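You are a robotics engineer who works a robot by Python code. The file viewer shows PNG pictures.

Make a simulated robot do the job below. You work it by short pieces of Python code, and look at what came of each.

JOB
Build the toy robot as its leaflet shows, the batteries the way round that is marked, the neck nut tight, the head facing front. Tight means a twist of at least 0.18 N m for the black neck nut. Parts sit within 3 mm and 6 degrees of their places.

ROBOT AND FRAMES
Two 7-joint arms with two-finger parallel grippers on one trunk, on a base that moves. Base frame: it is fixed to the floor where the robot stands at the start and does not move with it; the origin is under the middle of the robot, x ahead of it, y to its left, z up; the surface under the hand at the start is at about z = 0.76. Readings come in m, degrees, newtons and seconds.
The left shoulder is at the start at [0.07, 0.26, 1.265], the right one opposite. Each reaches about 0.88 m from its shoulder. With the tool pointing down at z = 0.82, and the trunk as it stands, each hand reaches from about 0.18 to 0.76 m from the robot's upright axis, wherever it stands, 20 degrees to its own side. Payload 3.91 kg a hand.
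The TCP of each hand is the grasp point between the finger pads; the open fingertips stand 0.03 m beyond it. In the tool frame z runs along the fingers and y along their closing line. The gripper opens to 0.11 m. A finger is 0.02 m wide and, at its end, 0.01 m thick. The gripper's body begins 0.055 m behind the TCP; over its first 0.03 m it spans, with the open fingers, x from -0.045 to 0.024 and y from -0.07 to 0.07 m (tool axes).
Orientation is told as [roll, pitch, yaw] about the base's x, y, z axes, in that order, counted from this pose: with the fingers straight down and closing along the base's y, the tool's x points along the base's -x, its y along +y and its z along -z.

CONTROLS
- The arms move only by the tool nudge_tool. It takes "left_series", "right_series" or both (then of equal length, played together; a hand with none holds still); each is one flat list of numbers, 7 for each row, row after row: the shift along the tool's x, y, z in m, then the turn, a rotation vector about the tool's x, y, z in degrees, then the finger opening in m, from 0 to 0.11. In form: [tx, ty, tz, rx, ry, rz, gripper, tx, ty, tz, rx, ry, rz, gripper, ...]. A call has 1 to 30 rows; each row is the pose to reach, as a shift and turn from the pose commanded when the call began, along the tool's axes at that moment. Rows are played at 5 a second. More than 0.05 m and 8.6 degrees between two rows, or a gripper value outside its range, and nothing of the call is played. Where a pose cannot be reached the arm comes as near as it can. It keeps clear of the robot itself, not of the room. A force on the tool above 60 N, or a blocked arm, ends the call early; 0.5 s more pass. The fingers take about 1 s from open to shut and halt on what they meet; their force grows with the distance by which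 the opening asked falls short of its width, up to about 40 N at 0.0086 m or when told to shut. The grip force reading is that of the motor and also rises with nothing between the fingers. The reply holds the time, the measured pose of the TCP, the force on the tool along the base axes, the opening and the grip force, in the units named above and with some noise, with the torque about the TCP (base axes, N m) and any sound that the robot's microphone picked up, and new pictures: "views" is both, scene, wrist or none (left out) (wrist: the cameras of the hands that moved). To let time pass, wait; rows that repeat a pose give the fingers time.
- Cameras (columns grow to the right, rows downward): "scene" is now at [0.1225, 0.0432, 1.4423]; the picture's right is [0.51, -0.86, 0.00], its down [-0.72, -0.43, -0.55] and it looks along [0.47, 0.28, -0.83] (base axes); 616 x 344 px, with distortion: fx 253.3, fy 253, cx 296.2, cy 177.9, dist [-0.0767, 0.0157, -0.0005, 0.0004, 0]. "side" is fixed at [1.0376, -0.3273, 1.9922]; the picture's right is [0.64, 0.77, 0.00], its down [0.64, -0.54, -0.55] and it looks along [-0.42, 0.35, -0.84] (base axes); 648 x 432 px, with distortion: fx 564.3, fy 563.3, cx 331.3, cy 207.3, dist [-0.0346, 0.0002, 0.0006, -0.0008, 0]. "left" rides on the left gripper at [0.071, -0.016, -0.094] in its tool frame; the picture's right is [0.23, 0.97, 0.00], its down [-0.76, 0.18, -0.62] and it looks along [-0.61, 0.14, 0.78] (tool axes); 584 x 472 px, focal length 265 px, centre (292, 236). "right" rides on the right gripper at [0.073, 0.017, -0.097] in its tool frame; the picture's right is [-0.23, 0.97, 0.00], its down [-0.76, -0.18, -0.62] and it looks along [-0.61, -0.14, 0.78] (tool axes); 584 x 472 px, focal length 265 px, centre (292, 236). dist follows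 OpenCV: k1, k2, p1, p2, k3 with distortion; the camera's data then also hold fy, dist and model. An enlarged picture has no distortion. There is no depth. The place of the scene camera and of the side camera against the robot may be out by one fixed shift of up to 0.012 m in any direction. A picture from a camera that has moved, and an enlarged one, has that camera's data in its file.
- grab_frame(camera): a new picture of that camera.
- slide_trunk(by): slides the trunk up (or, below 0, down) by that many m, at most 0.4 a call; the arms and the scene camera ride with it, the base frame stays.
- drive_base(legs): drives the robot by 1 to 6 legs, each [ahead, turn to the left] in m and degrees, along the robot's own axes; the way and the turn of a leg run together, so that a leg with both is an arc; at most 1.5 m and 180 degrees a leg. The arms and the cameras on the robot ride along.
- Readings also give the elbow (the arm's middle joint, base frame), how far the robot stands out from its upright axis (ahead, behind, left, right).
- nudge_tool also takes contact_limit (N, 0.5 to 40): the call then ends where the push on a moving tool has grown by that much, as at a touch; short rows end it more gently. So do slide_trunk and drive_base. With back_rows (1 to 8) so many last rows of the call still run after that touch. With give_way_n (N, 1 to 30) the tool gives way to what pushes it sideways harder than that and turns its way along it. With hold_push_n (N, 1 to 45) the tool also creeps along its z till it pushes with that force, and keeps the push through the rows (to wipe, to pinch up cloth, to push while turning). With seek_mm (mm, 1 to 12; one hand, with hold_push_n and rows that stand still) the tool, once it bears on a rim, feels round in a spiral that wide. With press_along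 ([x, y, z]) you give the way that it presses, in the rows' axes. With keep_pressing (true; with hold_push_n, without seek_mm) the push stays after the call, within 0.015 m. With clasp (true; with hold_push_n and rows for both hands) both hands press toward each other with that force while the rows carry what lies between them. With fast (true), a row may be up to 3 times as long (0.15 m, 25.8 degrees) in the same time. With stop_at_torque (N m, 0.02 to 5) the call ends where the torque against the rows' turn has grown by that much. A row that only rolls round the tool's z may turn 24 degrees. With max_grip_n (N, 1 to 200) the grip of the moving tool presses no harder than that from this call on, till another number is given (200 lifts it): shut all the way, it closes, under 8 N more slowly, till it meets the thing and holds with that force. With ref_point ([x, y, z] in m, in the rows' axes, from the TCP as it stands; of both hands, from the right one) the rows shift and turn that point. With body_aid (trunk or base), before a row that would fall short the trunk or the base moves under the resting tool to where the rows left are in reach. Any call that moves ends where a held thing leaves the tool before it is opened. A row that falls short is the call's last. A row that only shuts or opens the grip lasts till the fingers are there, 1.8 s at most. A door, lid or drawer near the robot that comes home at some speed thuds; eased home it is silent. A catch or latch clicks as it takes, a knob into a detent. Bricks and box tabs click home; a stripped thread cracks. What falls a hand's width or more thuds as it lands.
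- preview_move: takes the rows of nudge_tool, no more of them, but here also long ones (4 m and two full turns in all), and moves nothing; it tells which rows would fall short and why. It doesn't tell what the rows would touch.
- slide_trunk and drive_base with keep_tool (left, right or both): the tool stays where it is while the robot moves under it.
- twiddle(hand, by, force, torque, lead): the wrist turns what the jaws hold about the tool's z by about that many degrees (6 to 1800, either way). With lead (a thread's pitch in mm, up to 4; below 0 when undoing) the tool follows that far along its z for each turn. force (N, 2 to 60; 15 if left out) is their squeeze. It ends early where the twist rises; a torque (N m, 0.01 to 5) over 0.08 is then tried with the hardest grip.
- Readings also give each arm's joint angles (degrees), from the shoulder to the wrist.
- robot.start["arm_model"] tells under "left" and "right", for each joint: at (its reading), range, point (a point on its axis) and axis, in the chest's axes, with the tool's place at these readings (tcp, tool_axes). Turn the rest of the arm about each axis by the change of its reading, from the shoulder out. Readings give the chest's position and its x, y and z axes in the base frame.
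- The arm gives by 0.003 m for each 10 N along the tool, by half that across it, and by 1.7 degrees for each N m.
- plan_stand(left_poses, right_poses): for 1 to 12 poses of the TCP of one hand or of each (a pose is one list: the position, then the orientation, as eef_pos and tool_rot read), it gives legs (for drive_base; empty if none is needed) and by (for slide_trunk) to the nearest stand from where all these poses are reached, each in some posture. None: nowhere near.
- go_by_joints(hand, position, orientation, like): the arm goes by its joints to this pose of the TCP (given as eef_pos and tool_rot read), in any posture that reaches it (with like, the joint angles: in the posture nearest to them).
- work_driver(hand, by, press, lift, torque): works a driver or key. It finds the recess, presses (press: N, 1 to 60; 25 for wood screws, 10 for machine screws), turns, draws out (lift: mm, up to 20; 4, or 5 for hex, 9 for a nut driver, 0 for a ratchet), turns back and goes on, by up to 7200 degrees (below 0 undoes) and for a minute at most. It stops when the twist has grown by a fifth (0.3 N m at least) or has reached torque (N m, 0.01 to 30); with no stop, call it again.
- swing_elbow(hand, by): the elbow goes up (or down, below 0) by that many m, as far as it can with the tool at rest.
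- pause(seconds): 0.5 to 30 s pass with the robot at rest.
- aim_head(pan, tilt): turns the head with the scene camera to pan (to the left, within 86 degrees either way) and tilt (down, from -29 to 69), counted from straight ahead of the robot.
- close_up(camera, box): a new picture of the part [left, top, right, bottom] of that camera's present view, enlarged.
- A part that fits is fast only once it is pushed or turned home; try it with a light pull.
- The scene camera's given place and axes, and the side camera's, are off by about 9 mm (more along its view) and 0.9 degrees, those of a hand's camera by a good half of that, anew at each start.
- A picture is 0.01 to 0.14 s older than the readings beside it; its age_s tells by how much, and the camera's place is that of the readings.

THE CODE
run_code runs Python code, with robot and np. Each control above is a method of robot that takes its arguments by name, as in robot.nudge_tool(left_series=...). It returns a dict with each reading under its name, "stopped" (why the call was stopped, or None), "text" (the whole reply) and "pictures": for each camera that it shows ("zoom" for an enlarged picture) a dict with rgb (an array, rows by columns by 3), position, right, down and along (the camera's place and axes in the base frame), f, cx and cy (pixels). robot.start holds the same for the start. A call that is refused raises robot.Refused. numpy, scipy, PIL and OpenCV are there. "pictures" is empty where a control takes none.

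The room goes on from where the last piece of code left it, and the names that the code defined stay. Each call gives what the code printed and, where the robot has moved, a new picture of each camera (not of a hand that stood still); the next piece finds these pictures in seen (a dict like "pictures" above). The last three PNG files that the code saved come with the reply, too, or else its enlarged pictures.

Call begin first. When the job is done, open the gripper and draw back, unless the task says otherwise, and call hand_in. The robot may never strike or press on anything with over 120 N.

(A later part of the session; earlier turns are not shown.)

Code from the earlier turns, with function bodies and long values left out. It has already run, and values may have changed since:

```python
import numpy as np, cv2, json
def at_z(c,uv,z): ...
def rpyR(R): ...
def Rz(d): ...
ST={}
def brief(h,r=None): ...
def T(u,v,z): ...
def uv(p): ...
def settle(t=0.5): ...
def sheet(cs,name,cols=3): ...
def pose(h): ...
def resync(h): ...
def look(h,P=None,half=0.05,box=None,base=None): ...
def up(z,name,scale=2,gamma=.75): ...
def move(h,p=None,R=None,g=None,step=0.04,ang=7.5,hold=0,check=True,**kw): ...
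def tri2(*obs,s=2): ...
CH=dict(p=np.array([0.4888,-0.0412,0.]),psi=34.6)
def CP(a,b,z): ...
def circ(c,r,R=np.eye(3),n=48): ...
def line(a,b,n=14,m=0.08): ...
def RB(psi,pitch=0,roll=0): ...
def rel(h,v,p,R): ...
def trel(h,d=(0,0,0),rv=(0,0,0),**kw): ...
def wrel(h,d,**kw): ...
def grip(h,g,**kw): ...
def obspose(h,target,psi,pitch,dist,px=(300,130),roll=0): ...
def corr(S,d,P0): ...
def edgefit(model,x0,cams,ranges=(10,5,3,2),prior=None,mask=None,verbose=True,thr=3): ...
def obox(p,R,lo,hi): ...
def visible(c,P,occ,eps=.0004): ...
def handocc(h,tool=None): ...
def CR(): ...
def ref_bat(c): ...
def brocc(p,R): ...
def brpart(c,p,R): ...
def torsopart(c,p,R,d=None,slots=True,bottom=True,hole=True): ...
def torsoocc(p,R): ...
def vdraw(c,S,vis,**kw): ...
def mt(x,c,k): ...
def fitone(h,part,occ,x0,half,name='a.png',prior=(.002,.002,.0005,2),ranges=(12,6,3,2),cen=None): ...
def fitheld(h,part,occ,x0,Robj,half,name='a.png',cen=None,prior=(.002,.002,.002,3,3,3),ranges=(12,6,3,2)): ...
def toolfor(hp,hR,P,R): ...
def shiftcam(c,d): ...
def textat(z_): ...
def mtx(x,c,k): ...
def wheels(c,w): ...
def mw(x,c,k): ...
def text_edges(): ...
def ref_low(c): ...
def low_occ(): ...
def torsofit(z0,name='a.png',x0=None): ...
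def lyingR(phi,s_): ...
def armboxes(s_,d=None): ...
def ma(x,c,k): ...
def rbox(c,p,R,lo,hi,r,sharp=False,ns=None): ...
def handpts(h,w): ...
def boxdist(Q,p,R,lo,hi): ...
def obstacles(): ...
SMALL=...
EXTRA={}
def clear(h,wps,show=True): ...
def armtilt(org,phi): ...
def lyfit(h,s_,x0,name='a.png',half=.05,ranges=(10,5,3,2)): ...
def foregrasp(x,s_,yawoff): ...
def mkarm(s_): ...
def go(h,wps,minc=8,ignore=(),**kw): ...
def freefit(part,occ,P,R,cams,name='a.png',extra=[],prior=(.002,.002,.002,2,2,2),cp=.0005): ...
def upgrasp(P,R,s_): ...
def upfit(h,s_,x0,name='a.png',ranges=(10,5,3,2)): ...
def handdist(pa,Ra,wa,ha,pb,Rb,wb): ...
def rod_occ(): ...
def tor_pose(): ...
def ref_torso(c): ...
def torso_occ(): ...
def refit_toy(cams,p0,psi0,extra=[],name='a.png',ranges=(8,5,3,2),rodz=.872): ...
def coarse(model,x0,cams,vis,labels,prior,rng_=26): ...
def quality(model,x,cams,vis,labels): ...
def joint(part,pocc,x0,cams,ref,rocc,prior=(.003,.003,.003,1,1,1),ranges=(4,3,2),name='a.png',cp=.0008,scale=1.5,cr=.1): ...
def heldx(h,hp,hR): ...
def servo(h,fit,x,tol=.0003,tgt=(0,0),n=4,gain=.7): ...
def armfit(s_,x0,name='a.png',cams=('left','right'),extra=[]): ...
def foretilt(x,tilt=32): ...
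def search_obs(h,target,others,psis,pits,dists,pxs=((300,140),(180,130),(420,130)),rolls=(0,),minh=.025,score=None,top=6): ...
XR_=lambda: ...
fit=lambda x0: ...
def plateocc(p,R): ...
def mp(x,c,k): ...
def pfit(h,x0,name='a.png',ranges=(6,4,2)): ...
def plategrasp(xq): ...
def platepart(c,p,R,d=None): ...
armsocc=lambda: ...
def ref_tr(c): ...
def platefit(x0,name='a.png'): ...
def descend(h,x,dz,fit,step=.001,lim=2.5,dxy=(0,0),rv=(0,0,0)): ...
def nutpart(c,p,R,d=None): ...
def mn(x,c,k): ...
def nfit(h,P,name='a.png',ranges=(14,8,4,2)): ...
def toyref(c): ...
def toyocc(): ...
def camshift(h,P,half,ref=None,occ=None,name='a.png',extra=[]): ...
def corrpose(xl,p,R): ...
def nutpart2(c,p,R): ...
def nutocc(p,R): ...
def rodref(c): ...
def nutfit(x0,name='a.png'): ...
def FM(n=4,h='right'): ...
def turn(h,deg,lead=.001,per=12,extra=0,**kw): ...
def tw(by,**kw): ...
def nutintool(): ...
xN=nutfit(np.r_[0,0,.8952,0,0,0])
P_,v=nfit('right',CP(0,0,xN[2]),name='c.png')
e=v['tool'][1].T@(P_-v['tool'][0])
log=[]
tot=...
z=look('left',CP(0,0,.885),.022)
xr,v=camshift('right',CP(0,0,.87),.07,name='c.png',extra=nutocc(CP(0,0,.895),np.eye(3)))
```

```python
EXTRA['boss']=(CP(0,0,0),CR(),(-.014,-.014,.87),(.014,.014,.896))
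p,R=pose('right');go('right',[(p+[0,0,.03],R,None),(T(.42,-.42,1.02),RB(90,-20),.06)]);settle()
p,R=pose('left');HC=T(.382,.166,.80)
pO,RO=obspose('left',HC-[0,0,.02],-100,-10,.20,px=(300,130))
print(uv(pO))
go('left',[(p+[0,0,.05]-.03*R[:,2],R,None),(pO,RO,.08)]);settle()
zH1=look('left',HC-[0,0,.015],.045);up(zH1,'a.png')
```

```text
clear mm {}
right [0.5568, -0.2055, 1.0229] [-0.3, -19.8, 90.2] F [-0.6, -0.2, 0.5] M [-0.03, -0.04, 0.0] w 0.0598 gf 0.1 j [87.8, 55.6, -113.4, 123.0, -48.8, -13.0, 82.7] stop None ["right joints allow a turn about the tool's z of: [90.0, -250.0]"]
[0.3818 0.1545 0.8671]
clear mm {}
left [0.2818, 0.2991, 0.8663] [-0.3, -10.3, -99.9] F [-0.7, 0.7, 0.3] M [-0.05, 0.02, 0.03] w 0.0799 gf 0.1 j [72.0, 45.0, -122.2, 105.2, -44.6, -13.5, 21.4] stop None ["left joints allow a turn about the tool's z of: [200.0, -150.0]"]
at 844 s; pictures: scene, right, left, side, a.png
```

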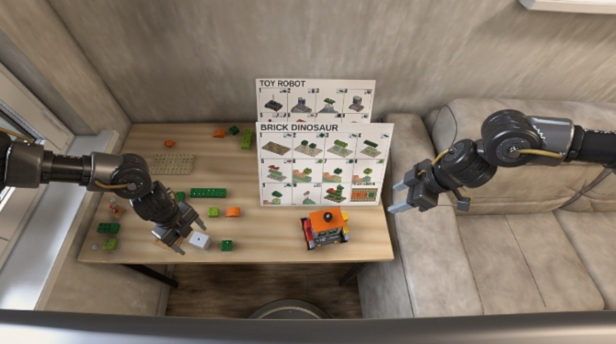

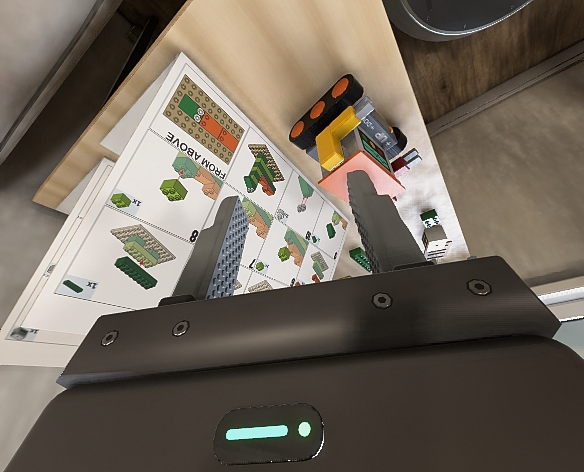

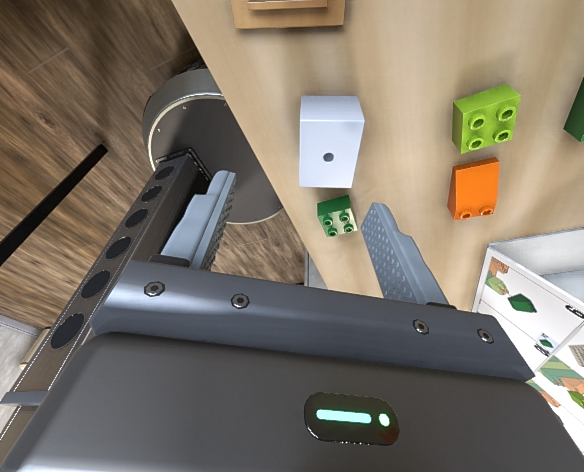

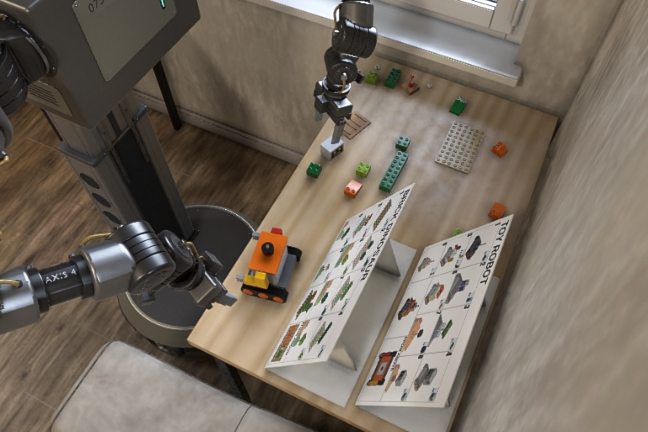

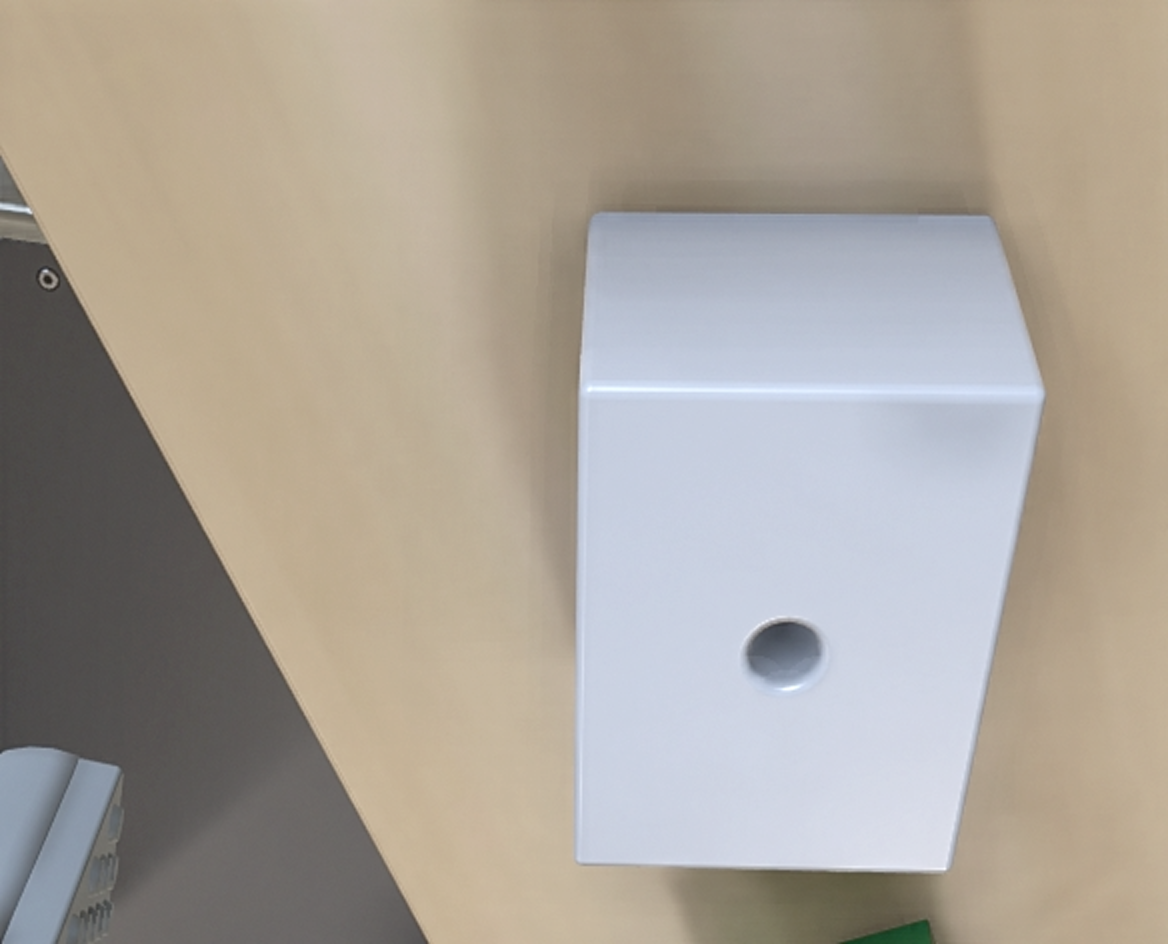

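```python
K=[at_z(zH1,(a/2,b/2),.80) for a,b in((582,390),(1045,392),(948,870),(577,863))]
HC=np.mean(K,0);e=(K[2]+K[3])/2-(K[0]+K[1])/2;phiH=np.degrees(np.arctan2(e[1],e[0]))
print(HC,uv(HC),phiH,[round(np.linalg.norm(K[i]-K[(i+1)%4]),4) for i in range(4)])
pO,RO=obspose('left',HC-[0,0,.02],-165,-15,.21,px=(300,130))
go('left',[(pO,RO,.08)]);settle()
zH2=look('left',HC-[0,0,.015],.045);up(zH2,'a.png')
```

```text
[0.2969 0.3022 0.8   ] [0.3962 0.15   0.8   ] -86.60591214023113 [np.float64(0.0387), np.float64(0.05), np.float64(0.0383), np.float64(0.0498)]
clear mm {}
left [0.3004, 0.299, 0.875] [0.0, -15.0, -164.9] F [1.2, -0.4, -0.4] M [0.0, 0.03, -0.02] w 0.0799 gf 0.1 j [76.5, 32.8, -125.4, 97.3, -57.2, -4.0, -34.1] stop None ["left joints allow a turn about the tool's z of: [140.0, -210.0]"]
at 847 s; pictures: scene, left, side, a.png
```

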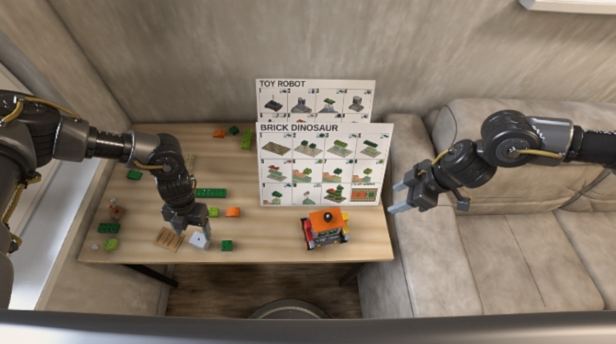

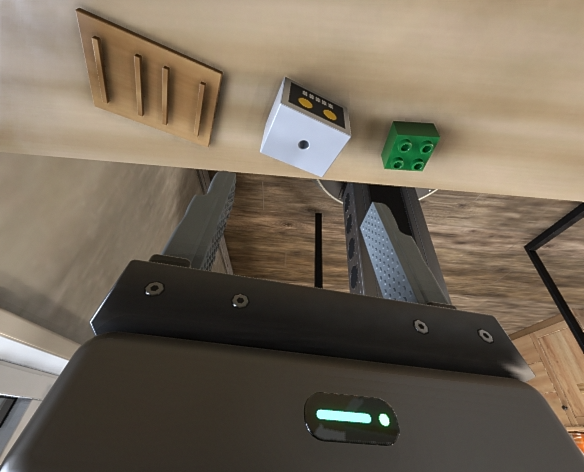

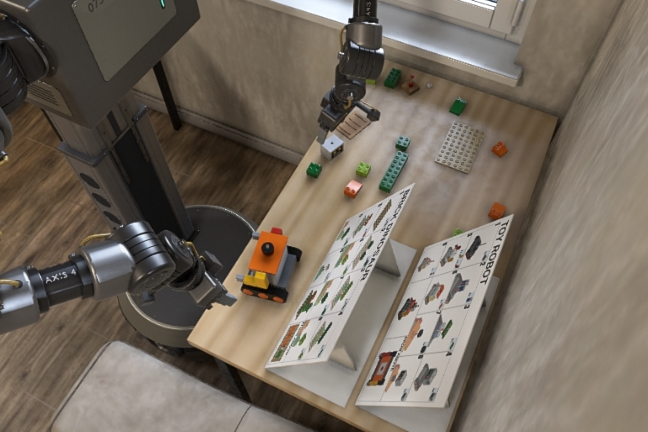

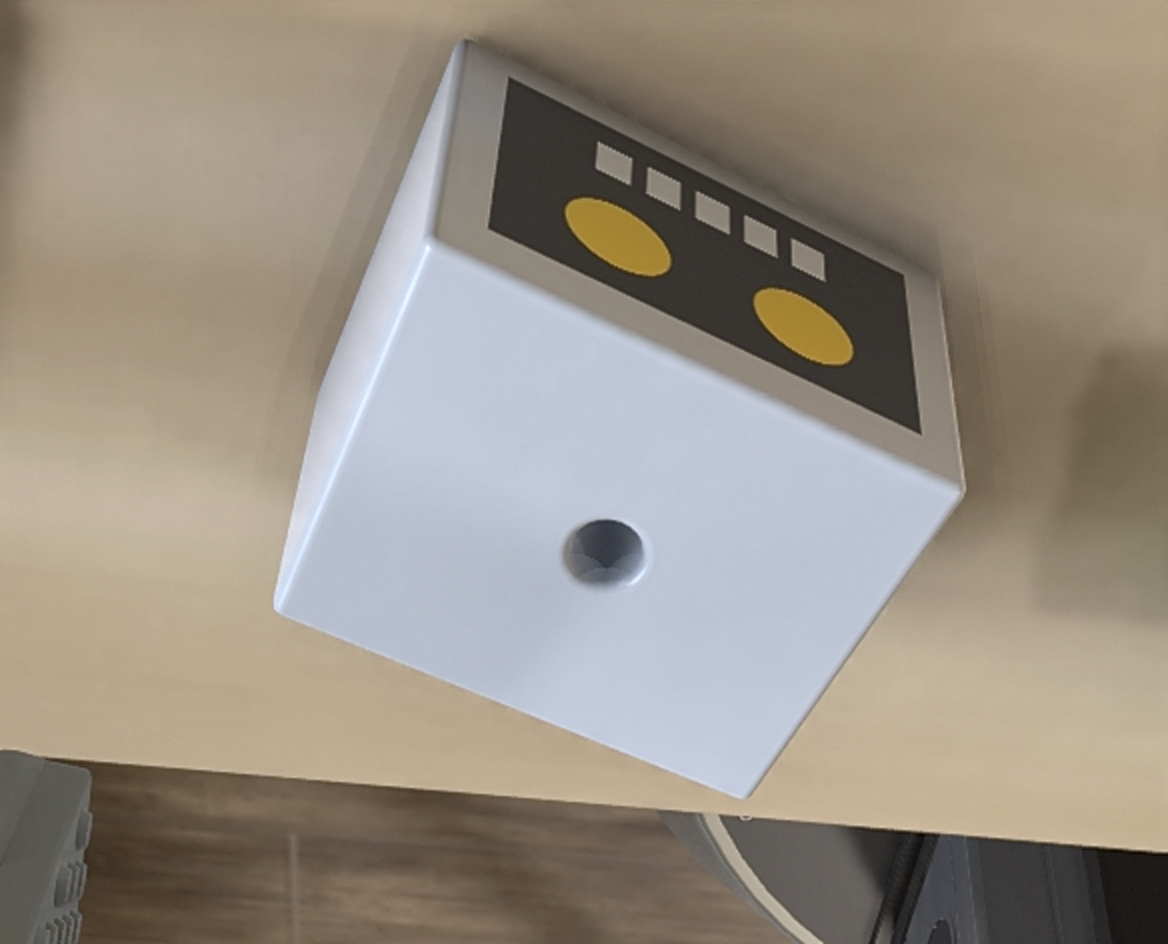

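```python
HD=dict(a=.0195,b=.025,h=.04,r=.0035,pb=.021,pt=-.005,pl=-.036)
def headpart(c,p,R,d=None):
    d=d or HD;cam=R.T@(c['position']-p)
    S=rbox(c,p,R,(-d['a'],-d['b'],-d['h']),(d['a'],d['b'],0),.001,ns=(12,14,12))
    S+=[circ(p-R[:,2]*.0004,d['r'],R,20)[:-1]]
    K=[p+R@np.array((-d['a']-.0002,j*d['pb'],z_)) for j,z_ in((-1,d['pt']),(1,d['pt']),(1,d['pl']),(-1,d['pl']),(-1,d['pt']))]
    return S+[line(K[i],K[i+1],10,.05) for i in range(4)]
def headocc(p,R):
    o=[];l=np.array((-HD['a'],-HD['b'],-HD['h']));h=np.array((HD['a'],HD['b'],0))
    for ax in range(3):
        m_=np.full(3,.00075);m_[ax]=0;o.append(obox(p,R,l+m_,h-m_))
    return o
HK=list(HD);cams=[zH1,zH2];psiH=phiH+270
def mh(x,c,k): return corr(headpart(c,x[:3],Rz(x[3]),dict(zip(HK,x[4:11]))),x[11+3*k:14+3*k],0)
x0=np.r_[HC,psiH,[HD[k] for k in HK],np.zeros(6)]
vis=[visible(c,np.concatenate(mh(x0,c,k)),headocc(HC,Rz(psiH)),eps=.0001) for k,c in enumerate(cams)]
sheet([vdraw(c,mh(x0,c,k),vis[k],scale=1.5,gamma=.9) for k,c in enumerate(cams)],'b.png',2)
xh=edgefit(mh,x0,cams,ranges=(14,8,4,2),prior=[.003]*3+[3]+[.002]*7+[.0006]*6,mask=lambda k,q,P:vis[k])
sheet([vdraw(c,mh(xh,c,k),vis[k],scale=1.5,gamma=.9) for k,c in enumerate(cams)],'a.png',2)
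print(dict(zip(HK,np.round(xh[4:11]*1000,2))))
```

```text
fit [  0.297    0.3005   0.7975 183.5611   0.0197   0.026    0.0363   0.0036
   0.022   -0.0068  -0.0349   0.0002   0.0006   0.0006  -0.0001  -0.0006
  -0.0007] med px 0.23 n 223
{'a': np.float64(19.7), 'b': np.float64(25.98), 'h': np.float64(36.34), 'r': np.float64(3.56), 'pb': np.float64(21.99), 'pt': np.float64(-6.83), 'pl': np.float64(-34.95)}
at 847 s; pictures: b.png, a.png
```

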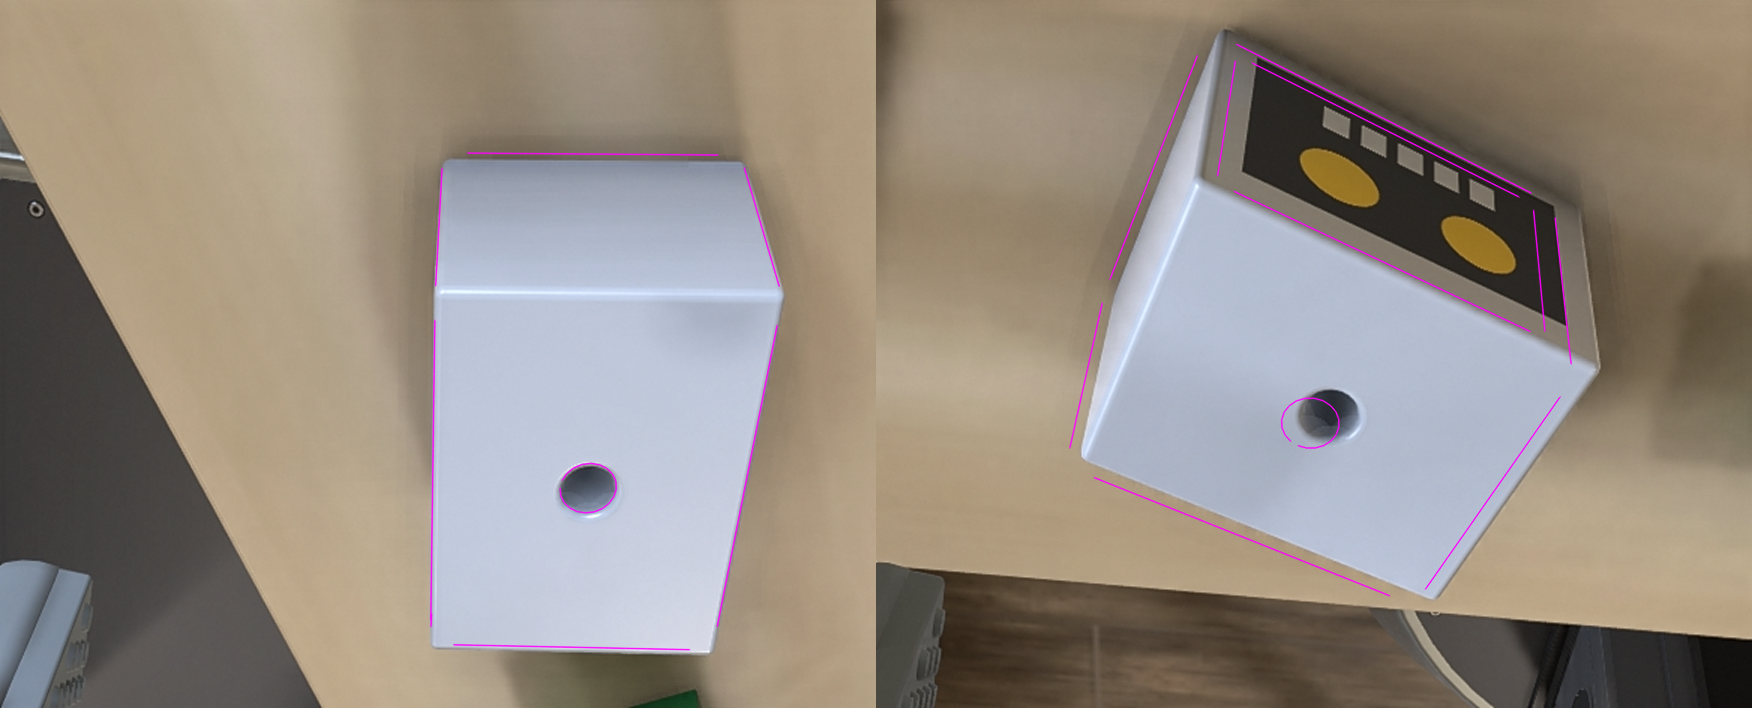

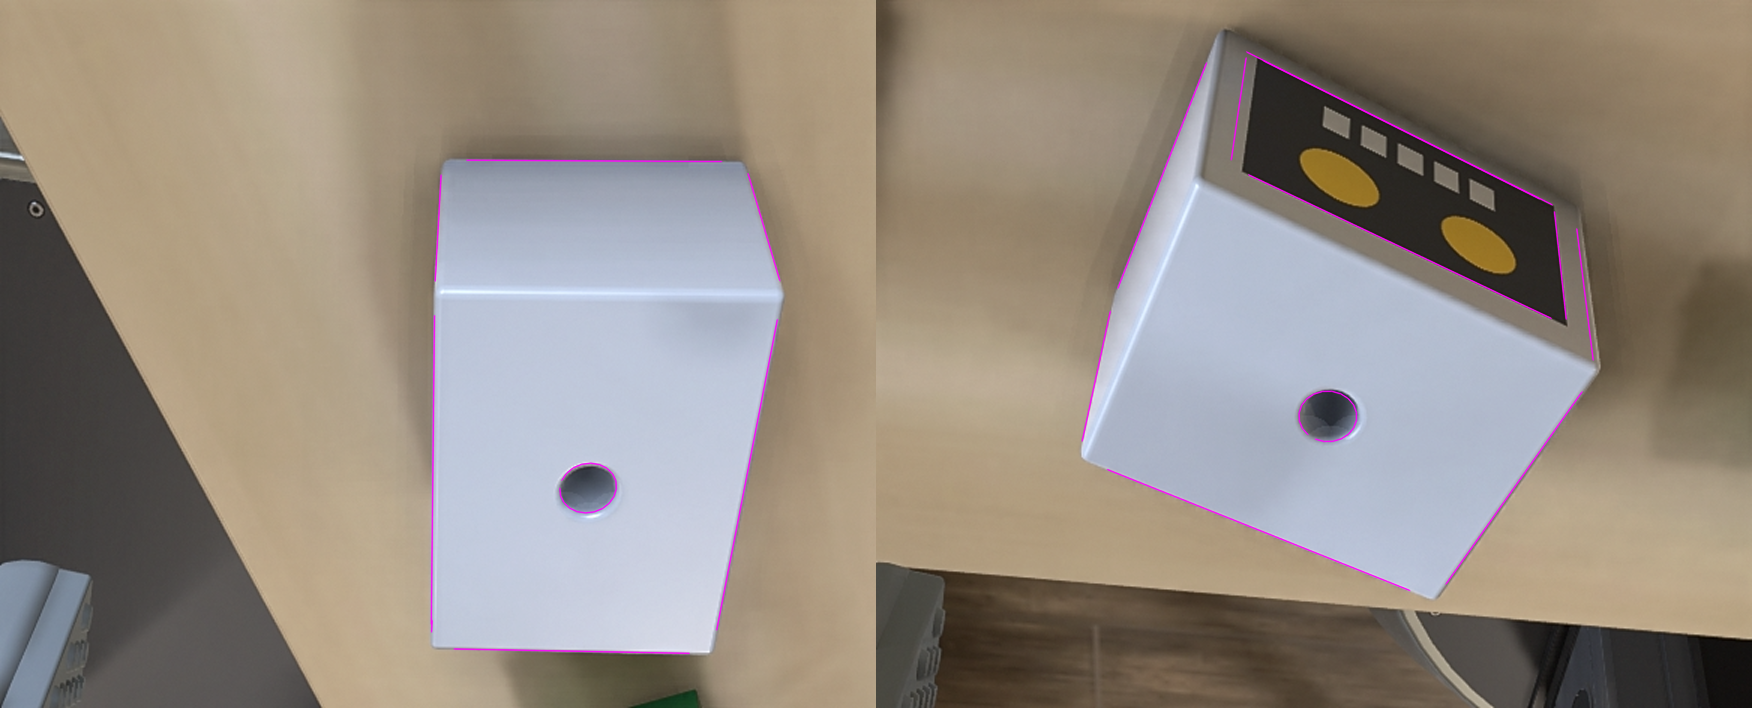

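```python
for a,b in(((582,390),(275,608)),((1045,392),(430,243)),((948,870),(964,491)),((577,863),(745,799)),((785,655),(605,555)),((992,214),(466,38))):
    print(tri2((zH1,a),(zH2,b)))
Rg=RB(psiH-90,-10)
wps=[(HC+[0,0,.08],RB(-215,-10),.06),(HC+[0,0,.008]-.045*Rg[:,2],Rg,.06)]
go('left',wps);settle()
zH3=look('left',HC-[0,0,.015],.04)
HC=np.array([.2968,.2995,.7965]);HD.update(a=.02,b=.026,h=.0365,pb=.0215,pt=-.006,pl=-.033)
cams=[zH1,zH2,zH3]
x0=np.r_[HC,183.5,[HD[k] for k in HK],np.zeros(9)]
vis=[visible(c,np.concatenate(mh(x0,c,k)),headocc(HC,Rz(183.5))+handocc('left',c['tool']),eps=.0001) for k,c in enumerate(cams)]
sheet([vdraw(c,mh(x0,c,k),vis[k],scale=1.5,gamma=.9) for k,c in enumerate(cams)],'a.png',2)
```

```text
(array([0.2762, 0.3241, 0.7963]), array([0., 0.]))
(array([0.3154, 0.3266, 0.7967]), array([0.0003, 0.0003]))
(array([0.3185, 0.2754, 0.7962]), array([0.0002, 0.0002]))
(array([0.2793, 0.2732, 0.7965]), array([0.0002, 0.0002]))
(array([0.2974, 0.3   , 0.7969]), array([0.0002, 0.0002]))
(array([0.3154, 0.3266, 0.7587]), array([0.0004, 0.0004]))
clear mm {'head': 19}
left [0.2965, 0.295, 0.8528] [0.1, -10.0, 93.4] F [-0.5, 0.3, 0.1] M [0.04, 0.02, 0.02] w 0.0601 gf 0.0 j [70.9, 31.6, -124.9, 105.4, -58.5, -32.8, -125.7] stop None ["left joints allow a turn about the tool's z of: [50.0, -310.0]"]
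at 850 s; pictures: scene, left, side, a.png
```

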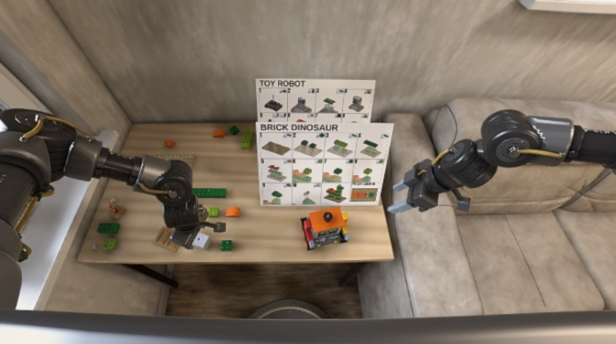

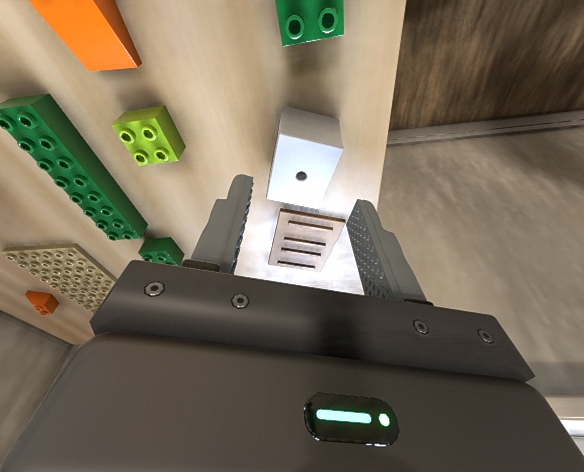

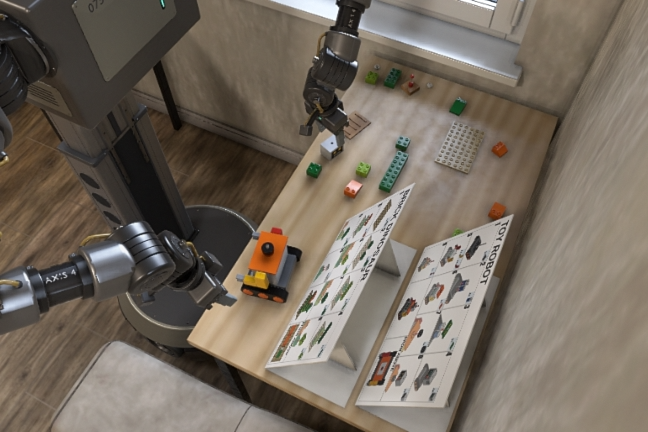

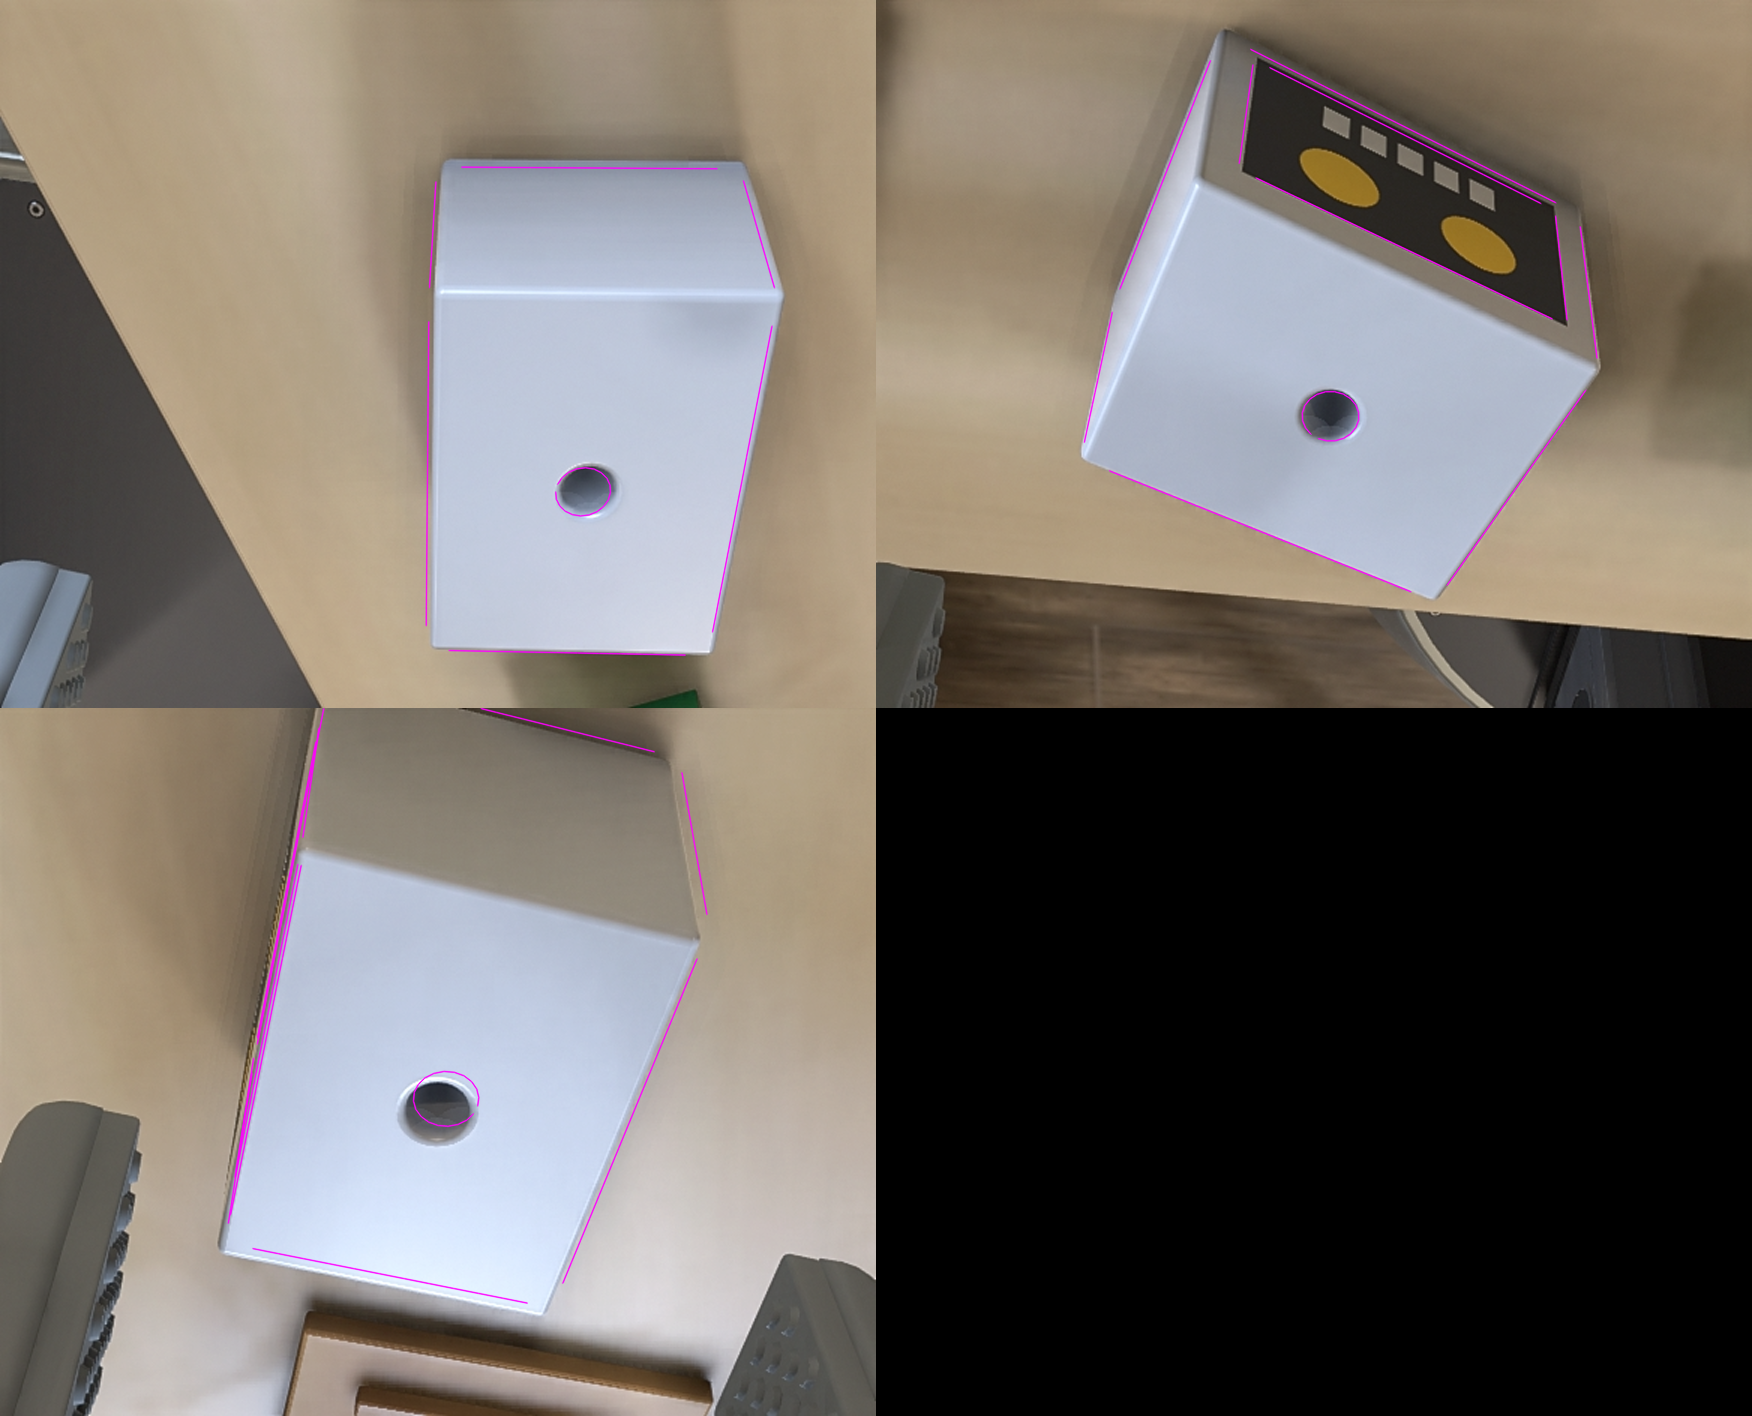

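```python
def headpart(c,p,R,d=None):
    d=d or HD;cam=R.T@(c['position']-p)
    S=rbox(c,p,R,(-d['a'],-d['b'],-d['h']),(d['a'],d['b'],0),.001,ns=(12,14,12))
    S+=[circ(p-R[:,2]*.0004,d['r'],R,20)[:-1]]
    a_=-d['a']-.0002 if cam[0]<-.045 else 0
    K=[p+R@np.array((a_,j*d['pb'],z_)) for j,z_ in((-1,d['pt']),(1,d['pt']),(1,d['pl']),(-1,d['pl']),(-1,d['pt']))]
    return S+[line(K[i],K[i+1],10,.05) for i in range(4)]
HC=np.array([.2974,.2999,.7968]);HD.update(a=.0198,b=.0259,h=.038,pb=.021,pt=-.0065,pl=-.0345)
x0=np.r_[HC,183.5,[HD[k] for k in HK],np.zeros(9)]
vis=[visible(c,np.concatenate(mh(x0,c,k)),headocc(HC,Rz(183.5))+handocc('left',c['tool']),eps=.0001) for k,c in enumerate(cams)]
x1=coarse(mh,x0,cams,vis,[np.zeros(len(v_)) for v_ in vis],[.001]*3+[.3]+[1e-5]*7+[.0008]*9)
xh=edgefit(mh,x1,cams,ranges=(4,3,2),prior=[.003]*3+[3]+[.001]*7+[.0006]*9,mask=lambda k,q,P:vis[k])
sheet([vdraw(c,mh(xh,c,k),vis[k],scale=1.5,gamma=.9) for k,c in enumerate(cams)],'a.png',2)
print(dict(zip(HK,np.round(xh[4:11]*1000,2))))
```

```text
fit [  0.2974   0.3003   0.797  183.4054   0.0199   0.0261   0.0375   0.0035
   0.0211  -0.0058  -0.0336  -0.0001  -0.0001  -0.0001   0.0001  -0.0005
   0.0005  -0.0001   0.0006  -0.0003] med px 0.24 n 328
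{'a': np.float64(19.87), 'b': np.float64(26.09), 'h': np.float64(37.45), 'r': np.float64(3.52), 'pb': np.float64(21.07), 'pt': np.float64(-5.78), 'pl': np.float64(-33.62)}
at 850 s; pictures: a.png
```

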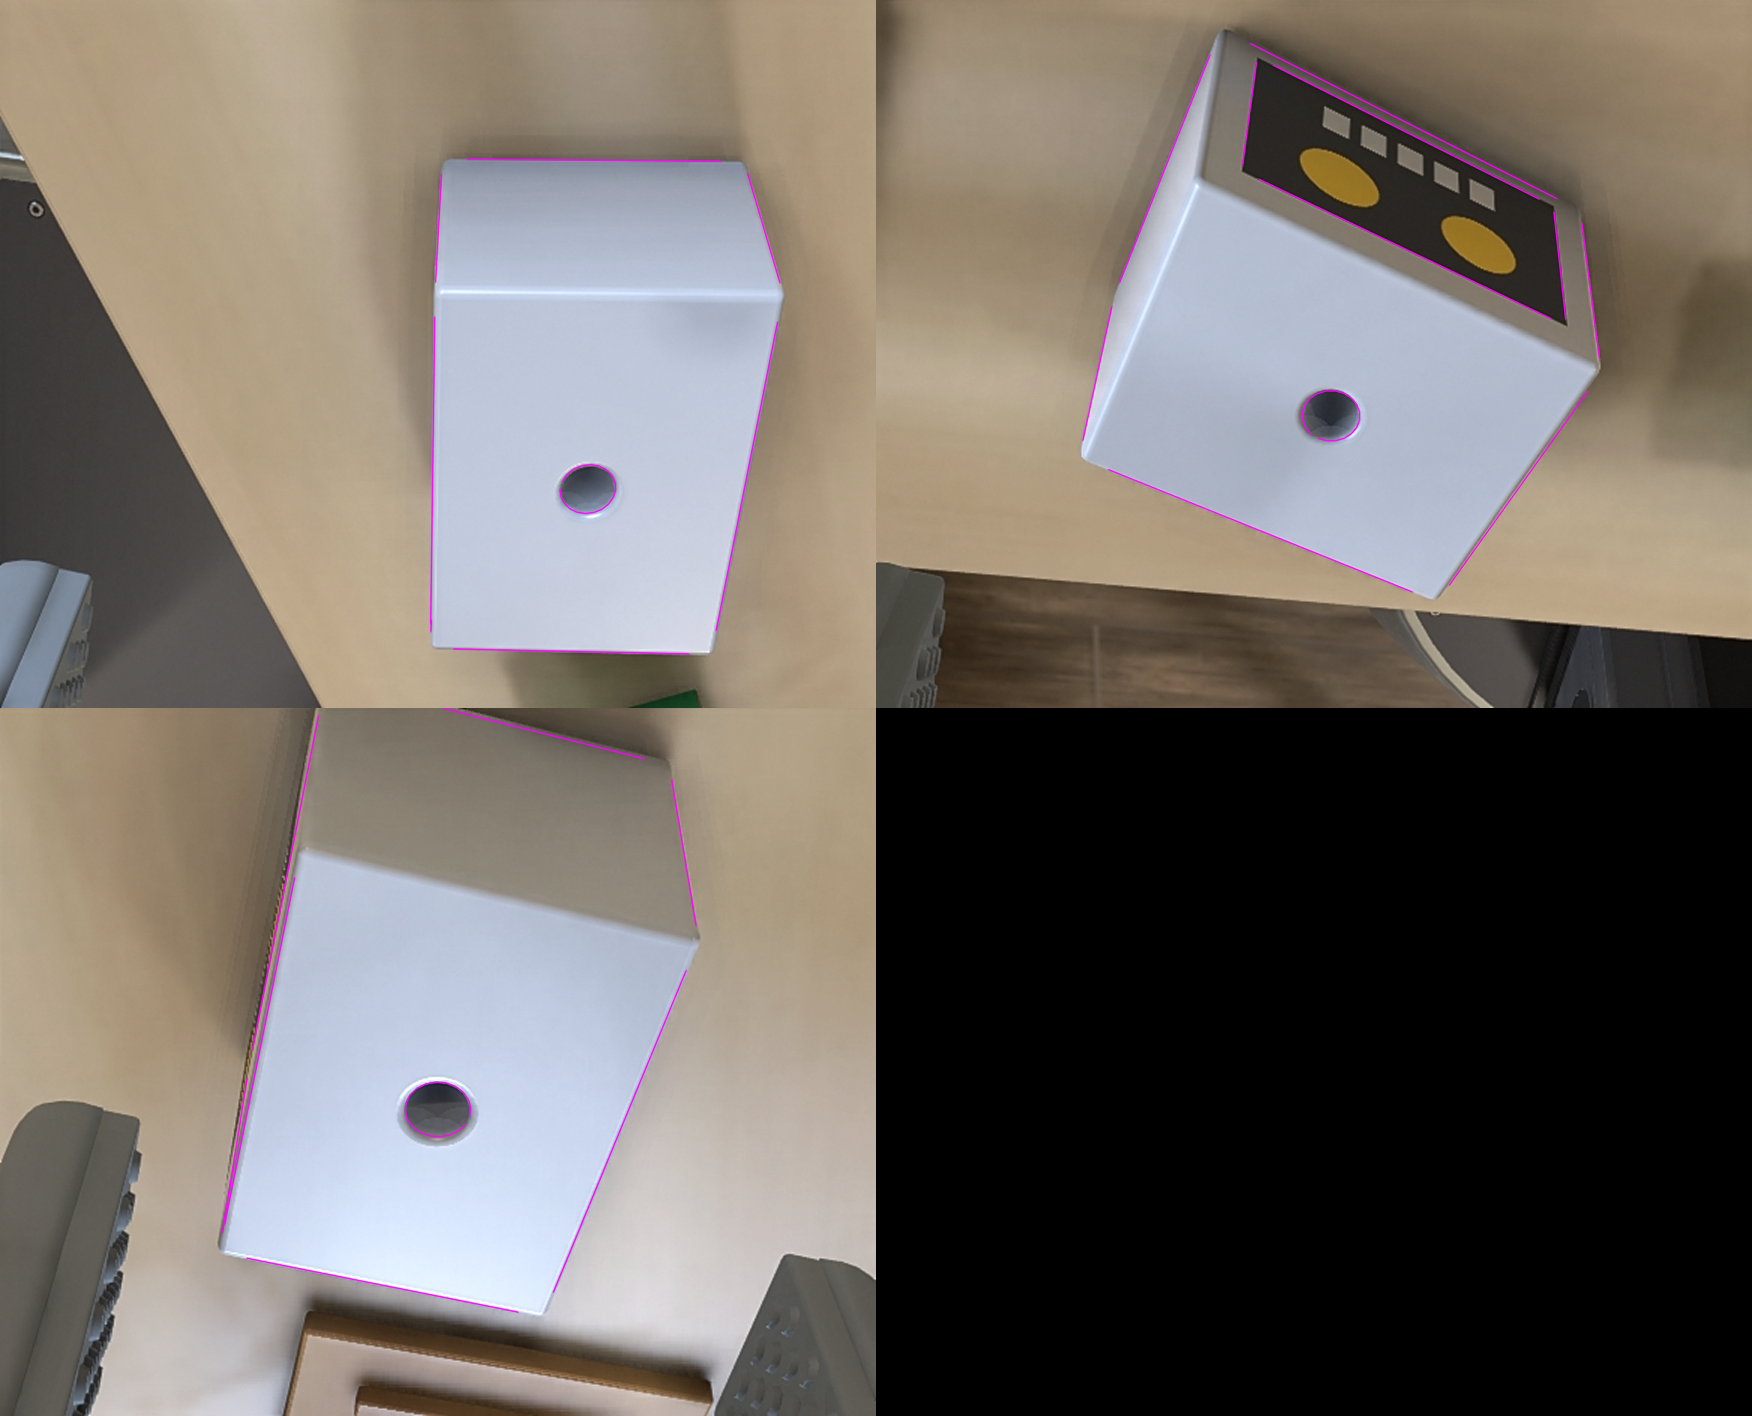

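```python
HD.update(zip(HK,xh[4:11]));HD['a']=.0199;HD['b']=.026
xq=np.r_[xh[:3]+xh[17:20],xh[3]]
def hfit(h,x0,name='a.png'): return fitone(h,headpart,headocc,np.array(x0),.045,name=name,ranges=(10,5,3,2),cen=x0[:3]-[0,0,.014])
def headgrasp(xq):
    R=RB(xq[3]-90,-10);return xq[:3]-[0,0,.014]-.019*R[:,2],R
xq,v=hfit('left',xq)
p1,R1=rel('left',v,*headgrasp(xq));clear('left',[(p1,R1,.058)])
r=move('left',p1,R1,.058,step=.008,contact_limit=3);settle()
xq,v=hfit('left',xq)
pt,Rt=v['tool'];hp0=Rt.T@(xq[:3]-pt);hR0=Rt.T@Rz(xq[3])
if abs(hp0[1])<.002 and not r['stopped']:
    grip('left',0,max_grip_n=25);settle();SMALL.pop('head')
    wrel('left',(0,0,.04),step=.01);settle()
    hp,hR=fitheld('left',headpart,headocc,np.r_[hp0[0],0,hp0[2],0,0,0],hR0,.045,ranges=(8,5,3,2),cen=hp0+hR0@np.array([0,0,-.014]),name='b.png')
```

```text
fit [  0.2973   0.3008   0.7969 183.6126] med px 0.4 n 105
 in tool [ 0.0041 -0.0009  0.0556] yaw diff 90.11
clear mm {'head': -21, 'table': 10}
left [0.2972, 0.297, 0.8026] [0.0, -10.1, 93.6] F [-0.3, -0.3, -0.3] M [-0.01, 0.04, -0.01] w 0.0583 gf 0.1 j [65.2, 29.7, -125.7, 95.9, -51.4, -32.7, -133.0] stop None ["left joints allow a turn about the tool's z of: [50.0, -330.0]"]
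fit [  0.2974   0.3003   0.7982 183.226 ] med px 0.46 n 94
 in tool [-0.0023 -0.0003  0.0047] yaw diff 89.67
left [0.2975, 0.2972, 0.8023] [0.0, -10.1, 93.6] F [0.02, 0.08, 0.1] M [-0.02, -0.02, -0.02] w 0.0398 gf 22.4 j [65.2, 29.7, -125.7, 95.7, -51.4, -32.7, -133.1] stop None ["left joints allow a turn about the tool's z of: [50.0, -330.0]"]
left [0.2968, 0.2977, 0.8422] [0.0, -10.1, 93.6] F [0.2, -0.3, -0.4] M [-0.02, 0.0, -0.02] w 0.0398 gf 21.9 j [69.5, 31.6, -124.6, 103.1, -57.1, -32.9, -127.8] stop None ["left joints allow a turn about the tool's z of: [50.0, -310.0]"]
fit [-0.0022  0.0001  0.0042  0.4549  0.3758  0.0301] med px 0.1 n 65
at 858 s; pictures: scene, left, side, a.png, b.png
```

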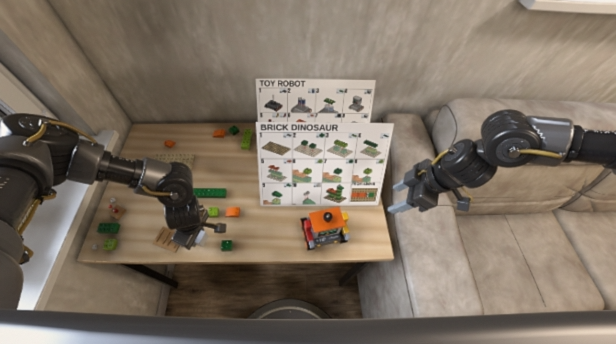

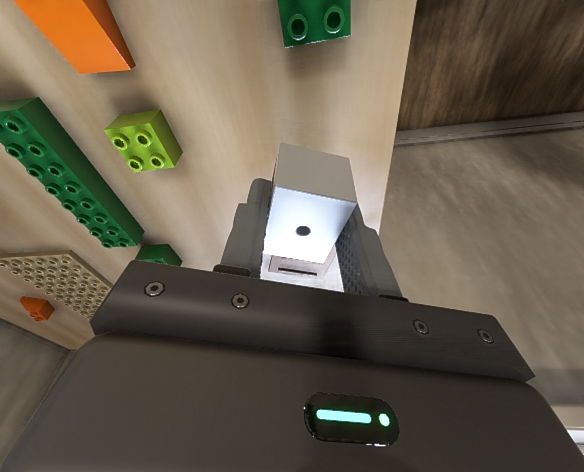

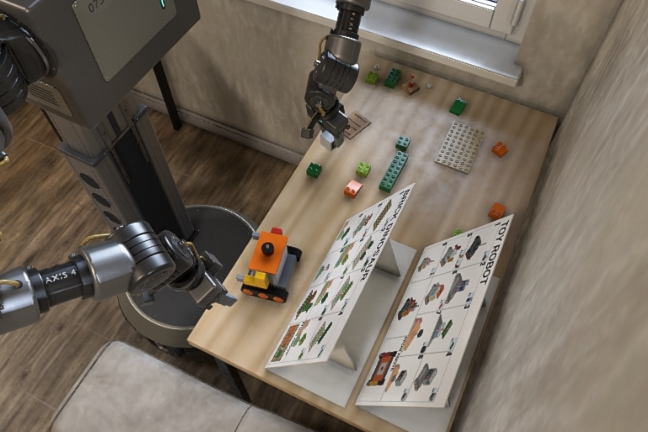

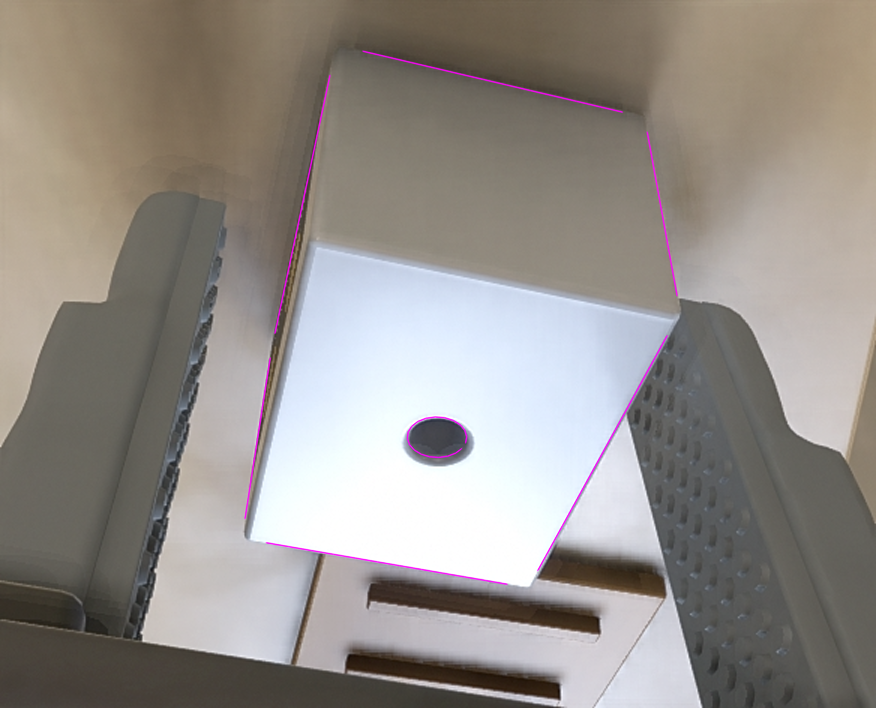

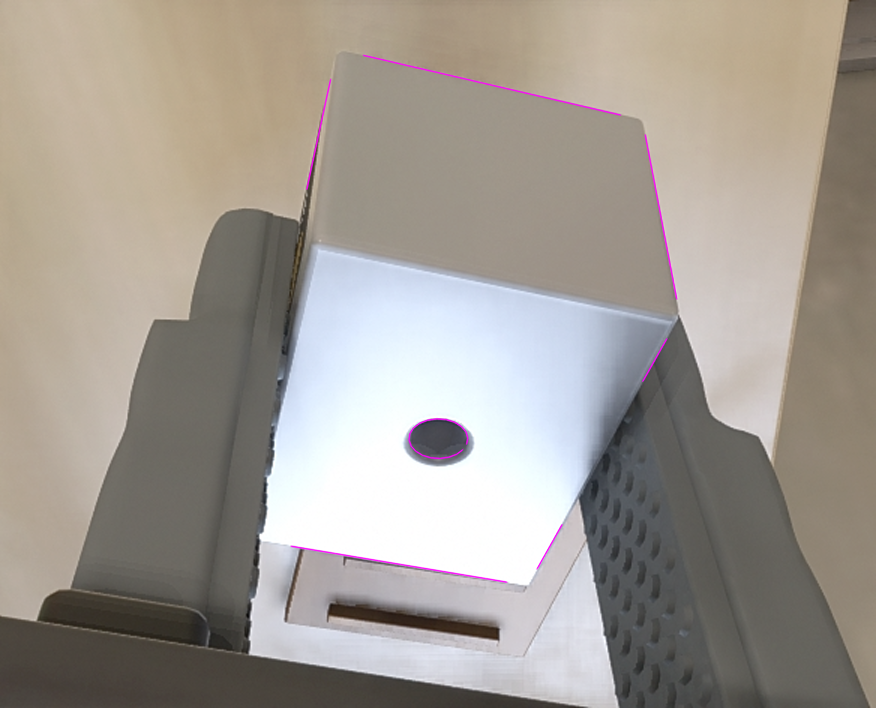

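```python
CH['psi']=CH['psi']-.7
p,R=pose('left')
go('left',[(p+[0,0,.06],R,None),(T(.42,.12,.94),RB(180,-10),None)]);settle()
go('left',[(T(.42,.08,.98),RB(250,-10),None),(T(.42,0,1.01),RB(305,-10),None)]);settle()
pi_,Ri_=toolfor(hp,hR,CP(0,0,1.0),CR());print(pi_,rpyR(Ri_))
go('left',[(pi_,Ri_,None)]);settle()
pO,RO=obspose('right',CP(0,0,.895),60,-62,.24,px=(400,130))
print(handdist(pO,RO,.06,'right',pi_,Ri_,.04),handdist(pO,RO,.06,'right',pi_-[0,0,.07],Ri_,.06))
go('right',[(pO-.05*RO[:,2]+[0,0,.03],RO,.09),(pO,RO,.09)]);settle();resync('right')
z=look('right',CP(0,0,.965),.04);up(z,'a.png')
```

```text
clear mm {}
left [0.3321, 0.2847, 0.9408] [-0.2, -9.9, -179.8] F [0.7, 0.7, 0.0] M [-0.05, 0.0, 0.03] w 0.0398 gf 22.2 j [79.8, 33.8, -114.3, 106.5, -70.0, -9.0, -40.5] stop None ["left joints allow a turn about the tool's z of: [140.0, -210.0]"]
clear mm {}
left [0.3805, 0.1769, 1.0105] [0.1, -10.0, -55.0] F [0.4, -0.1, 0.1] M [0.0, 0.0, 0.0] w 0.0398 gf 22.2 j [80.8, 29.7, -102.1, 120.9, -69.5, -17.4, 100.0] stop None ["left joints allow a turn about the tool's z of: [270.0, -70.0]"]
[ 0.4889 -0.047   1.0037] [  0.4794 -10.4268 -54.0704]
clear mm {}
left [0.4881, -0.0466, 1.0034] [0.5, -10.7, -54.1] F [0.5, 0.1, -0.2] M [-0.03, -0.02, -0.02] w 0.0398 gf 21.9 j [79.2, -8.4, -100.7, 87.6, -70.3, -14.0, 107.1] stop None ["left joints allow a turn about the tool's z of: [300.0, -70.0]"]
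0.06739477226485559 0.051196138621899694
clear mm {}
right [0.5132, -0.1782, 0.9441] [0.4, -62.0, 59.9] F [-0.4, -1.2, -0.2] M [-0.01, -0.02, 0.01] w 0.0899 gf 0.0 j [37.1, 58.8, -109.4, 118.4, 38.0, -20.1, 43.6] stop None ["right joints allow a turn about the tool's z of: [130.0, -220.0]"]
at 871 s; pictures: scene, right, left, side, a.png
```

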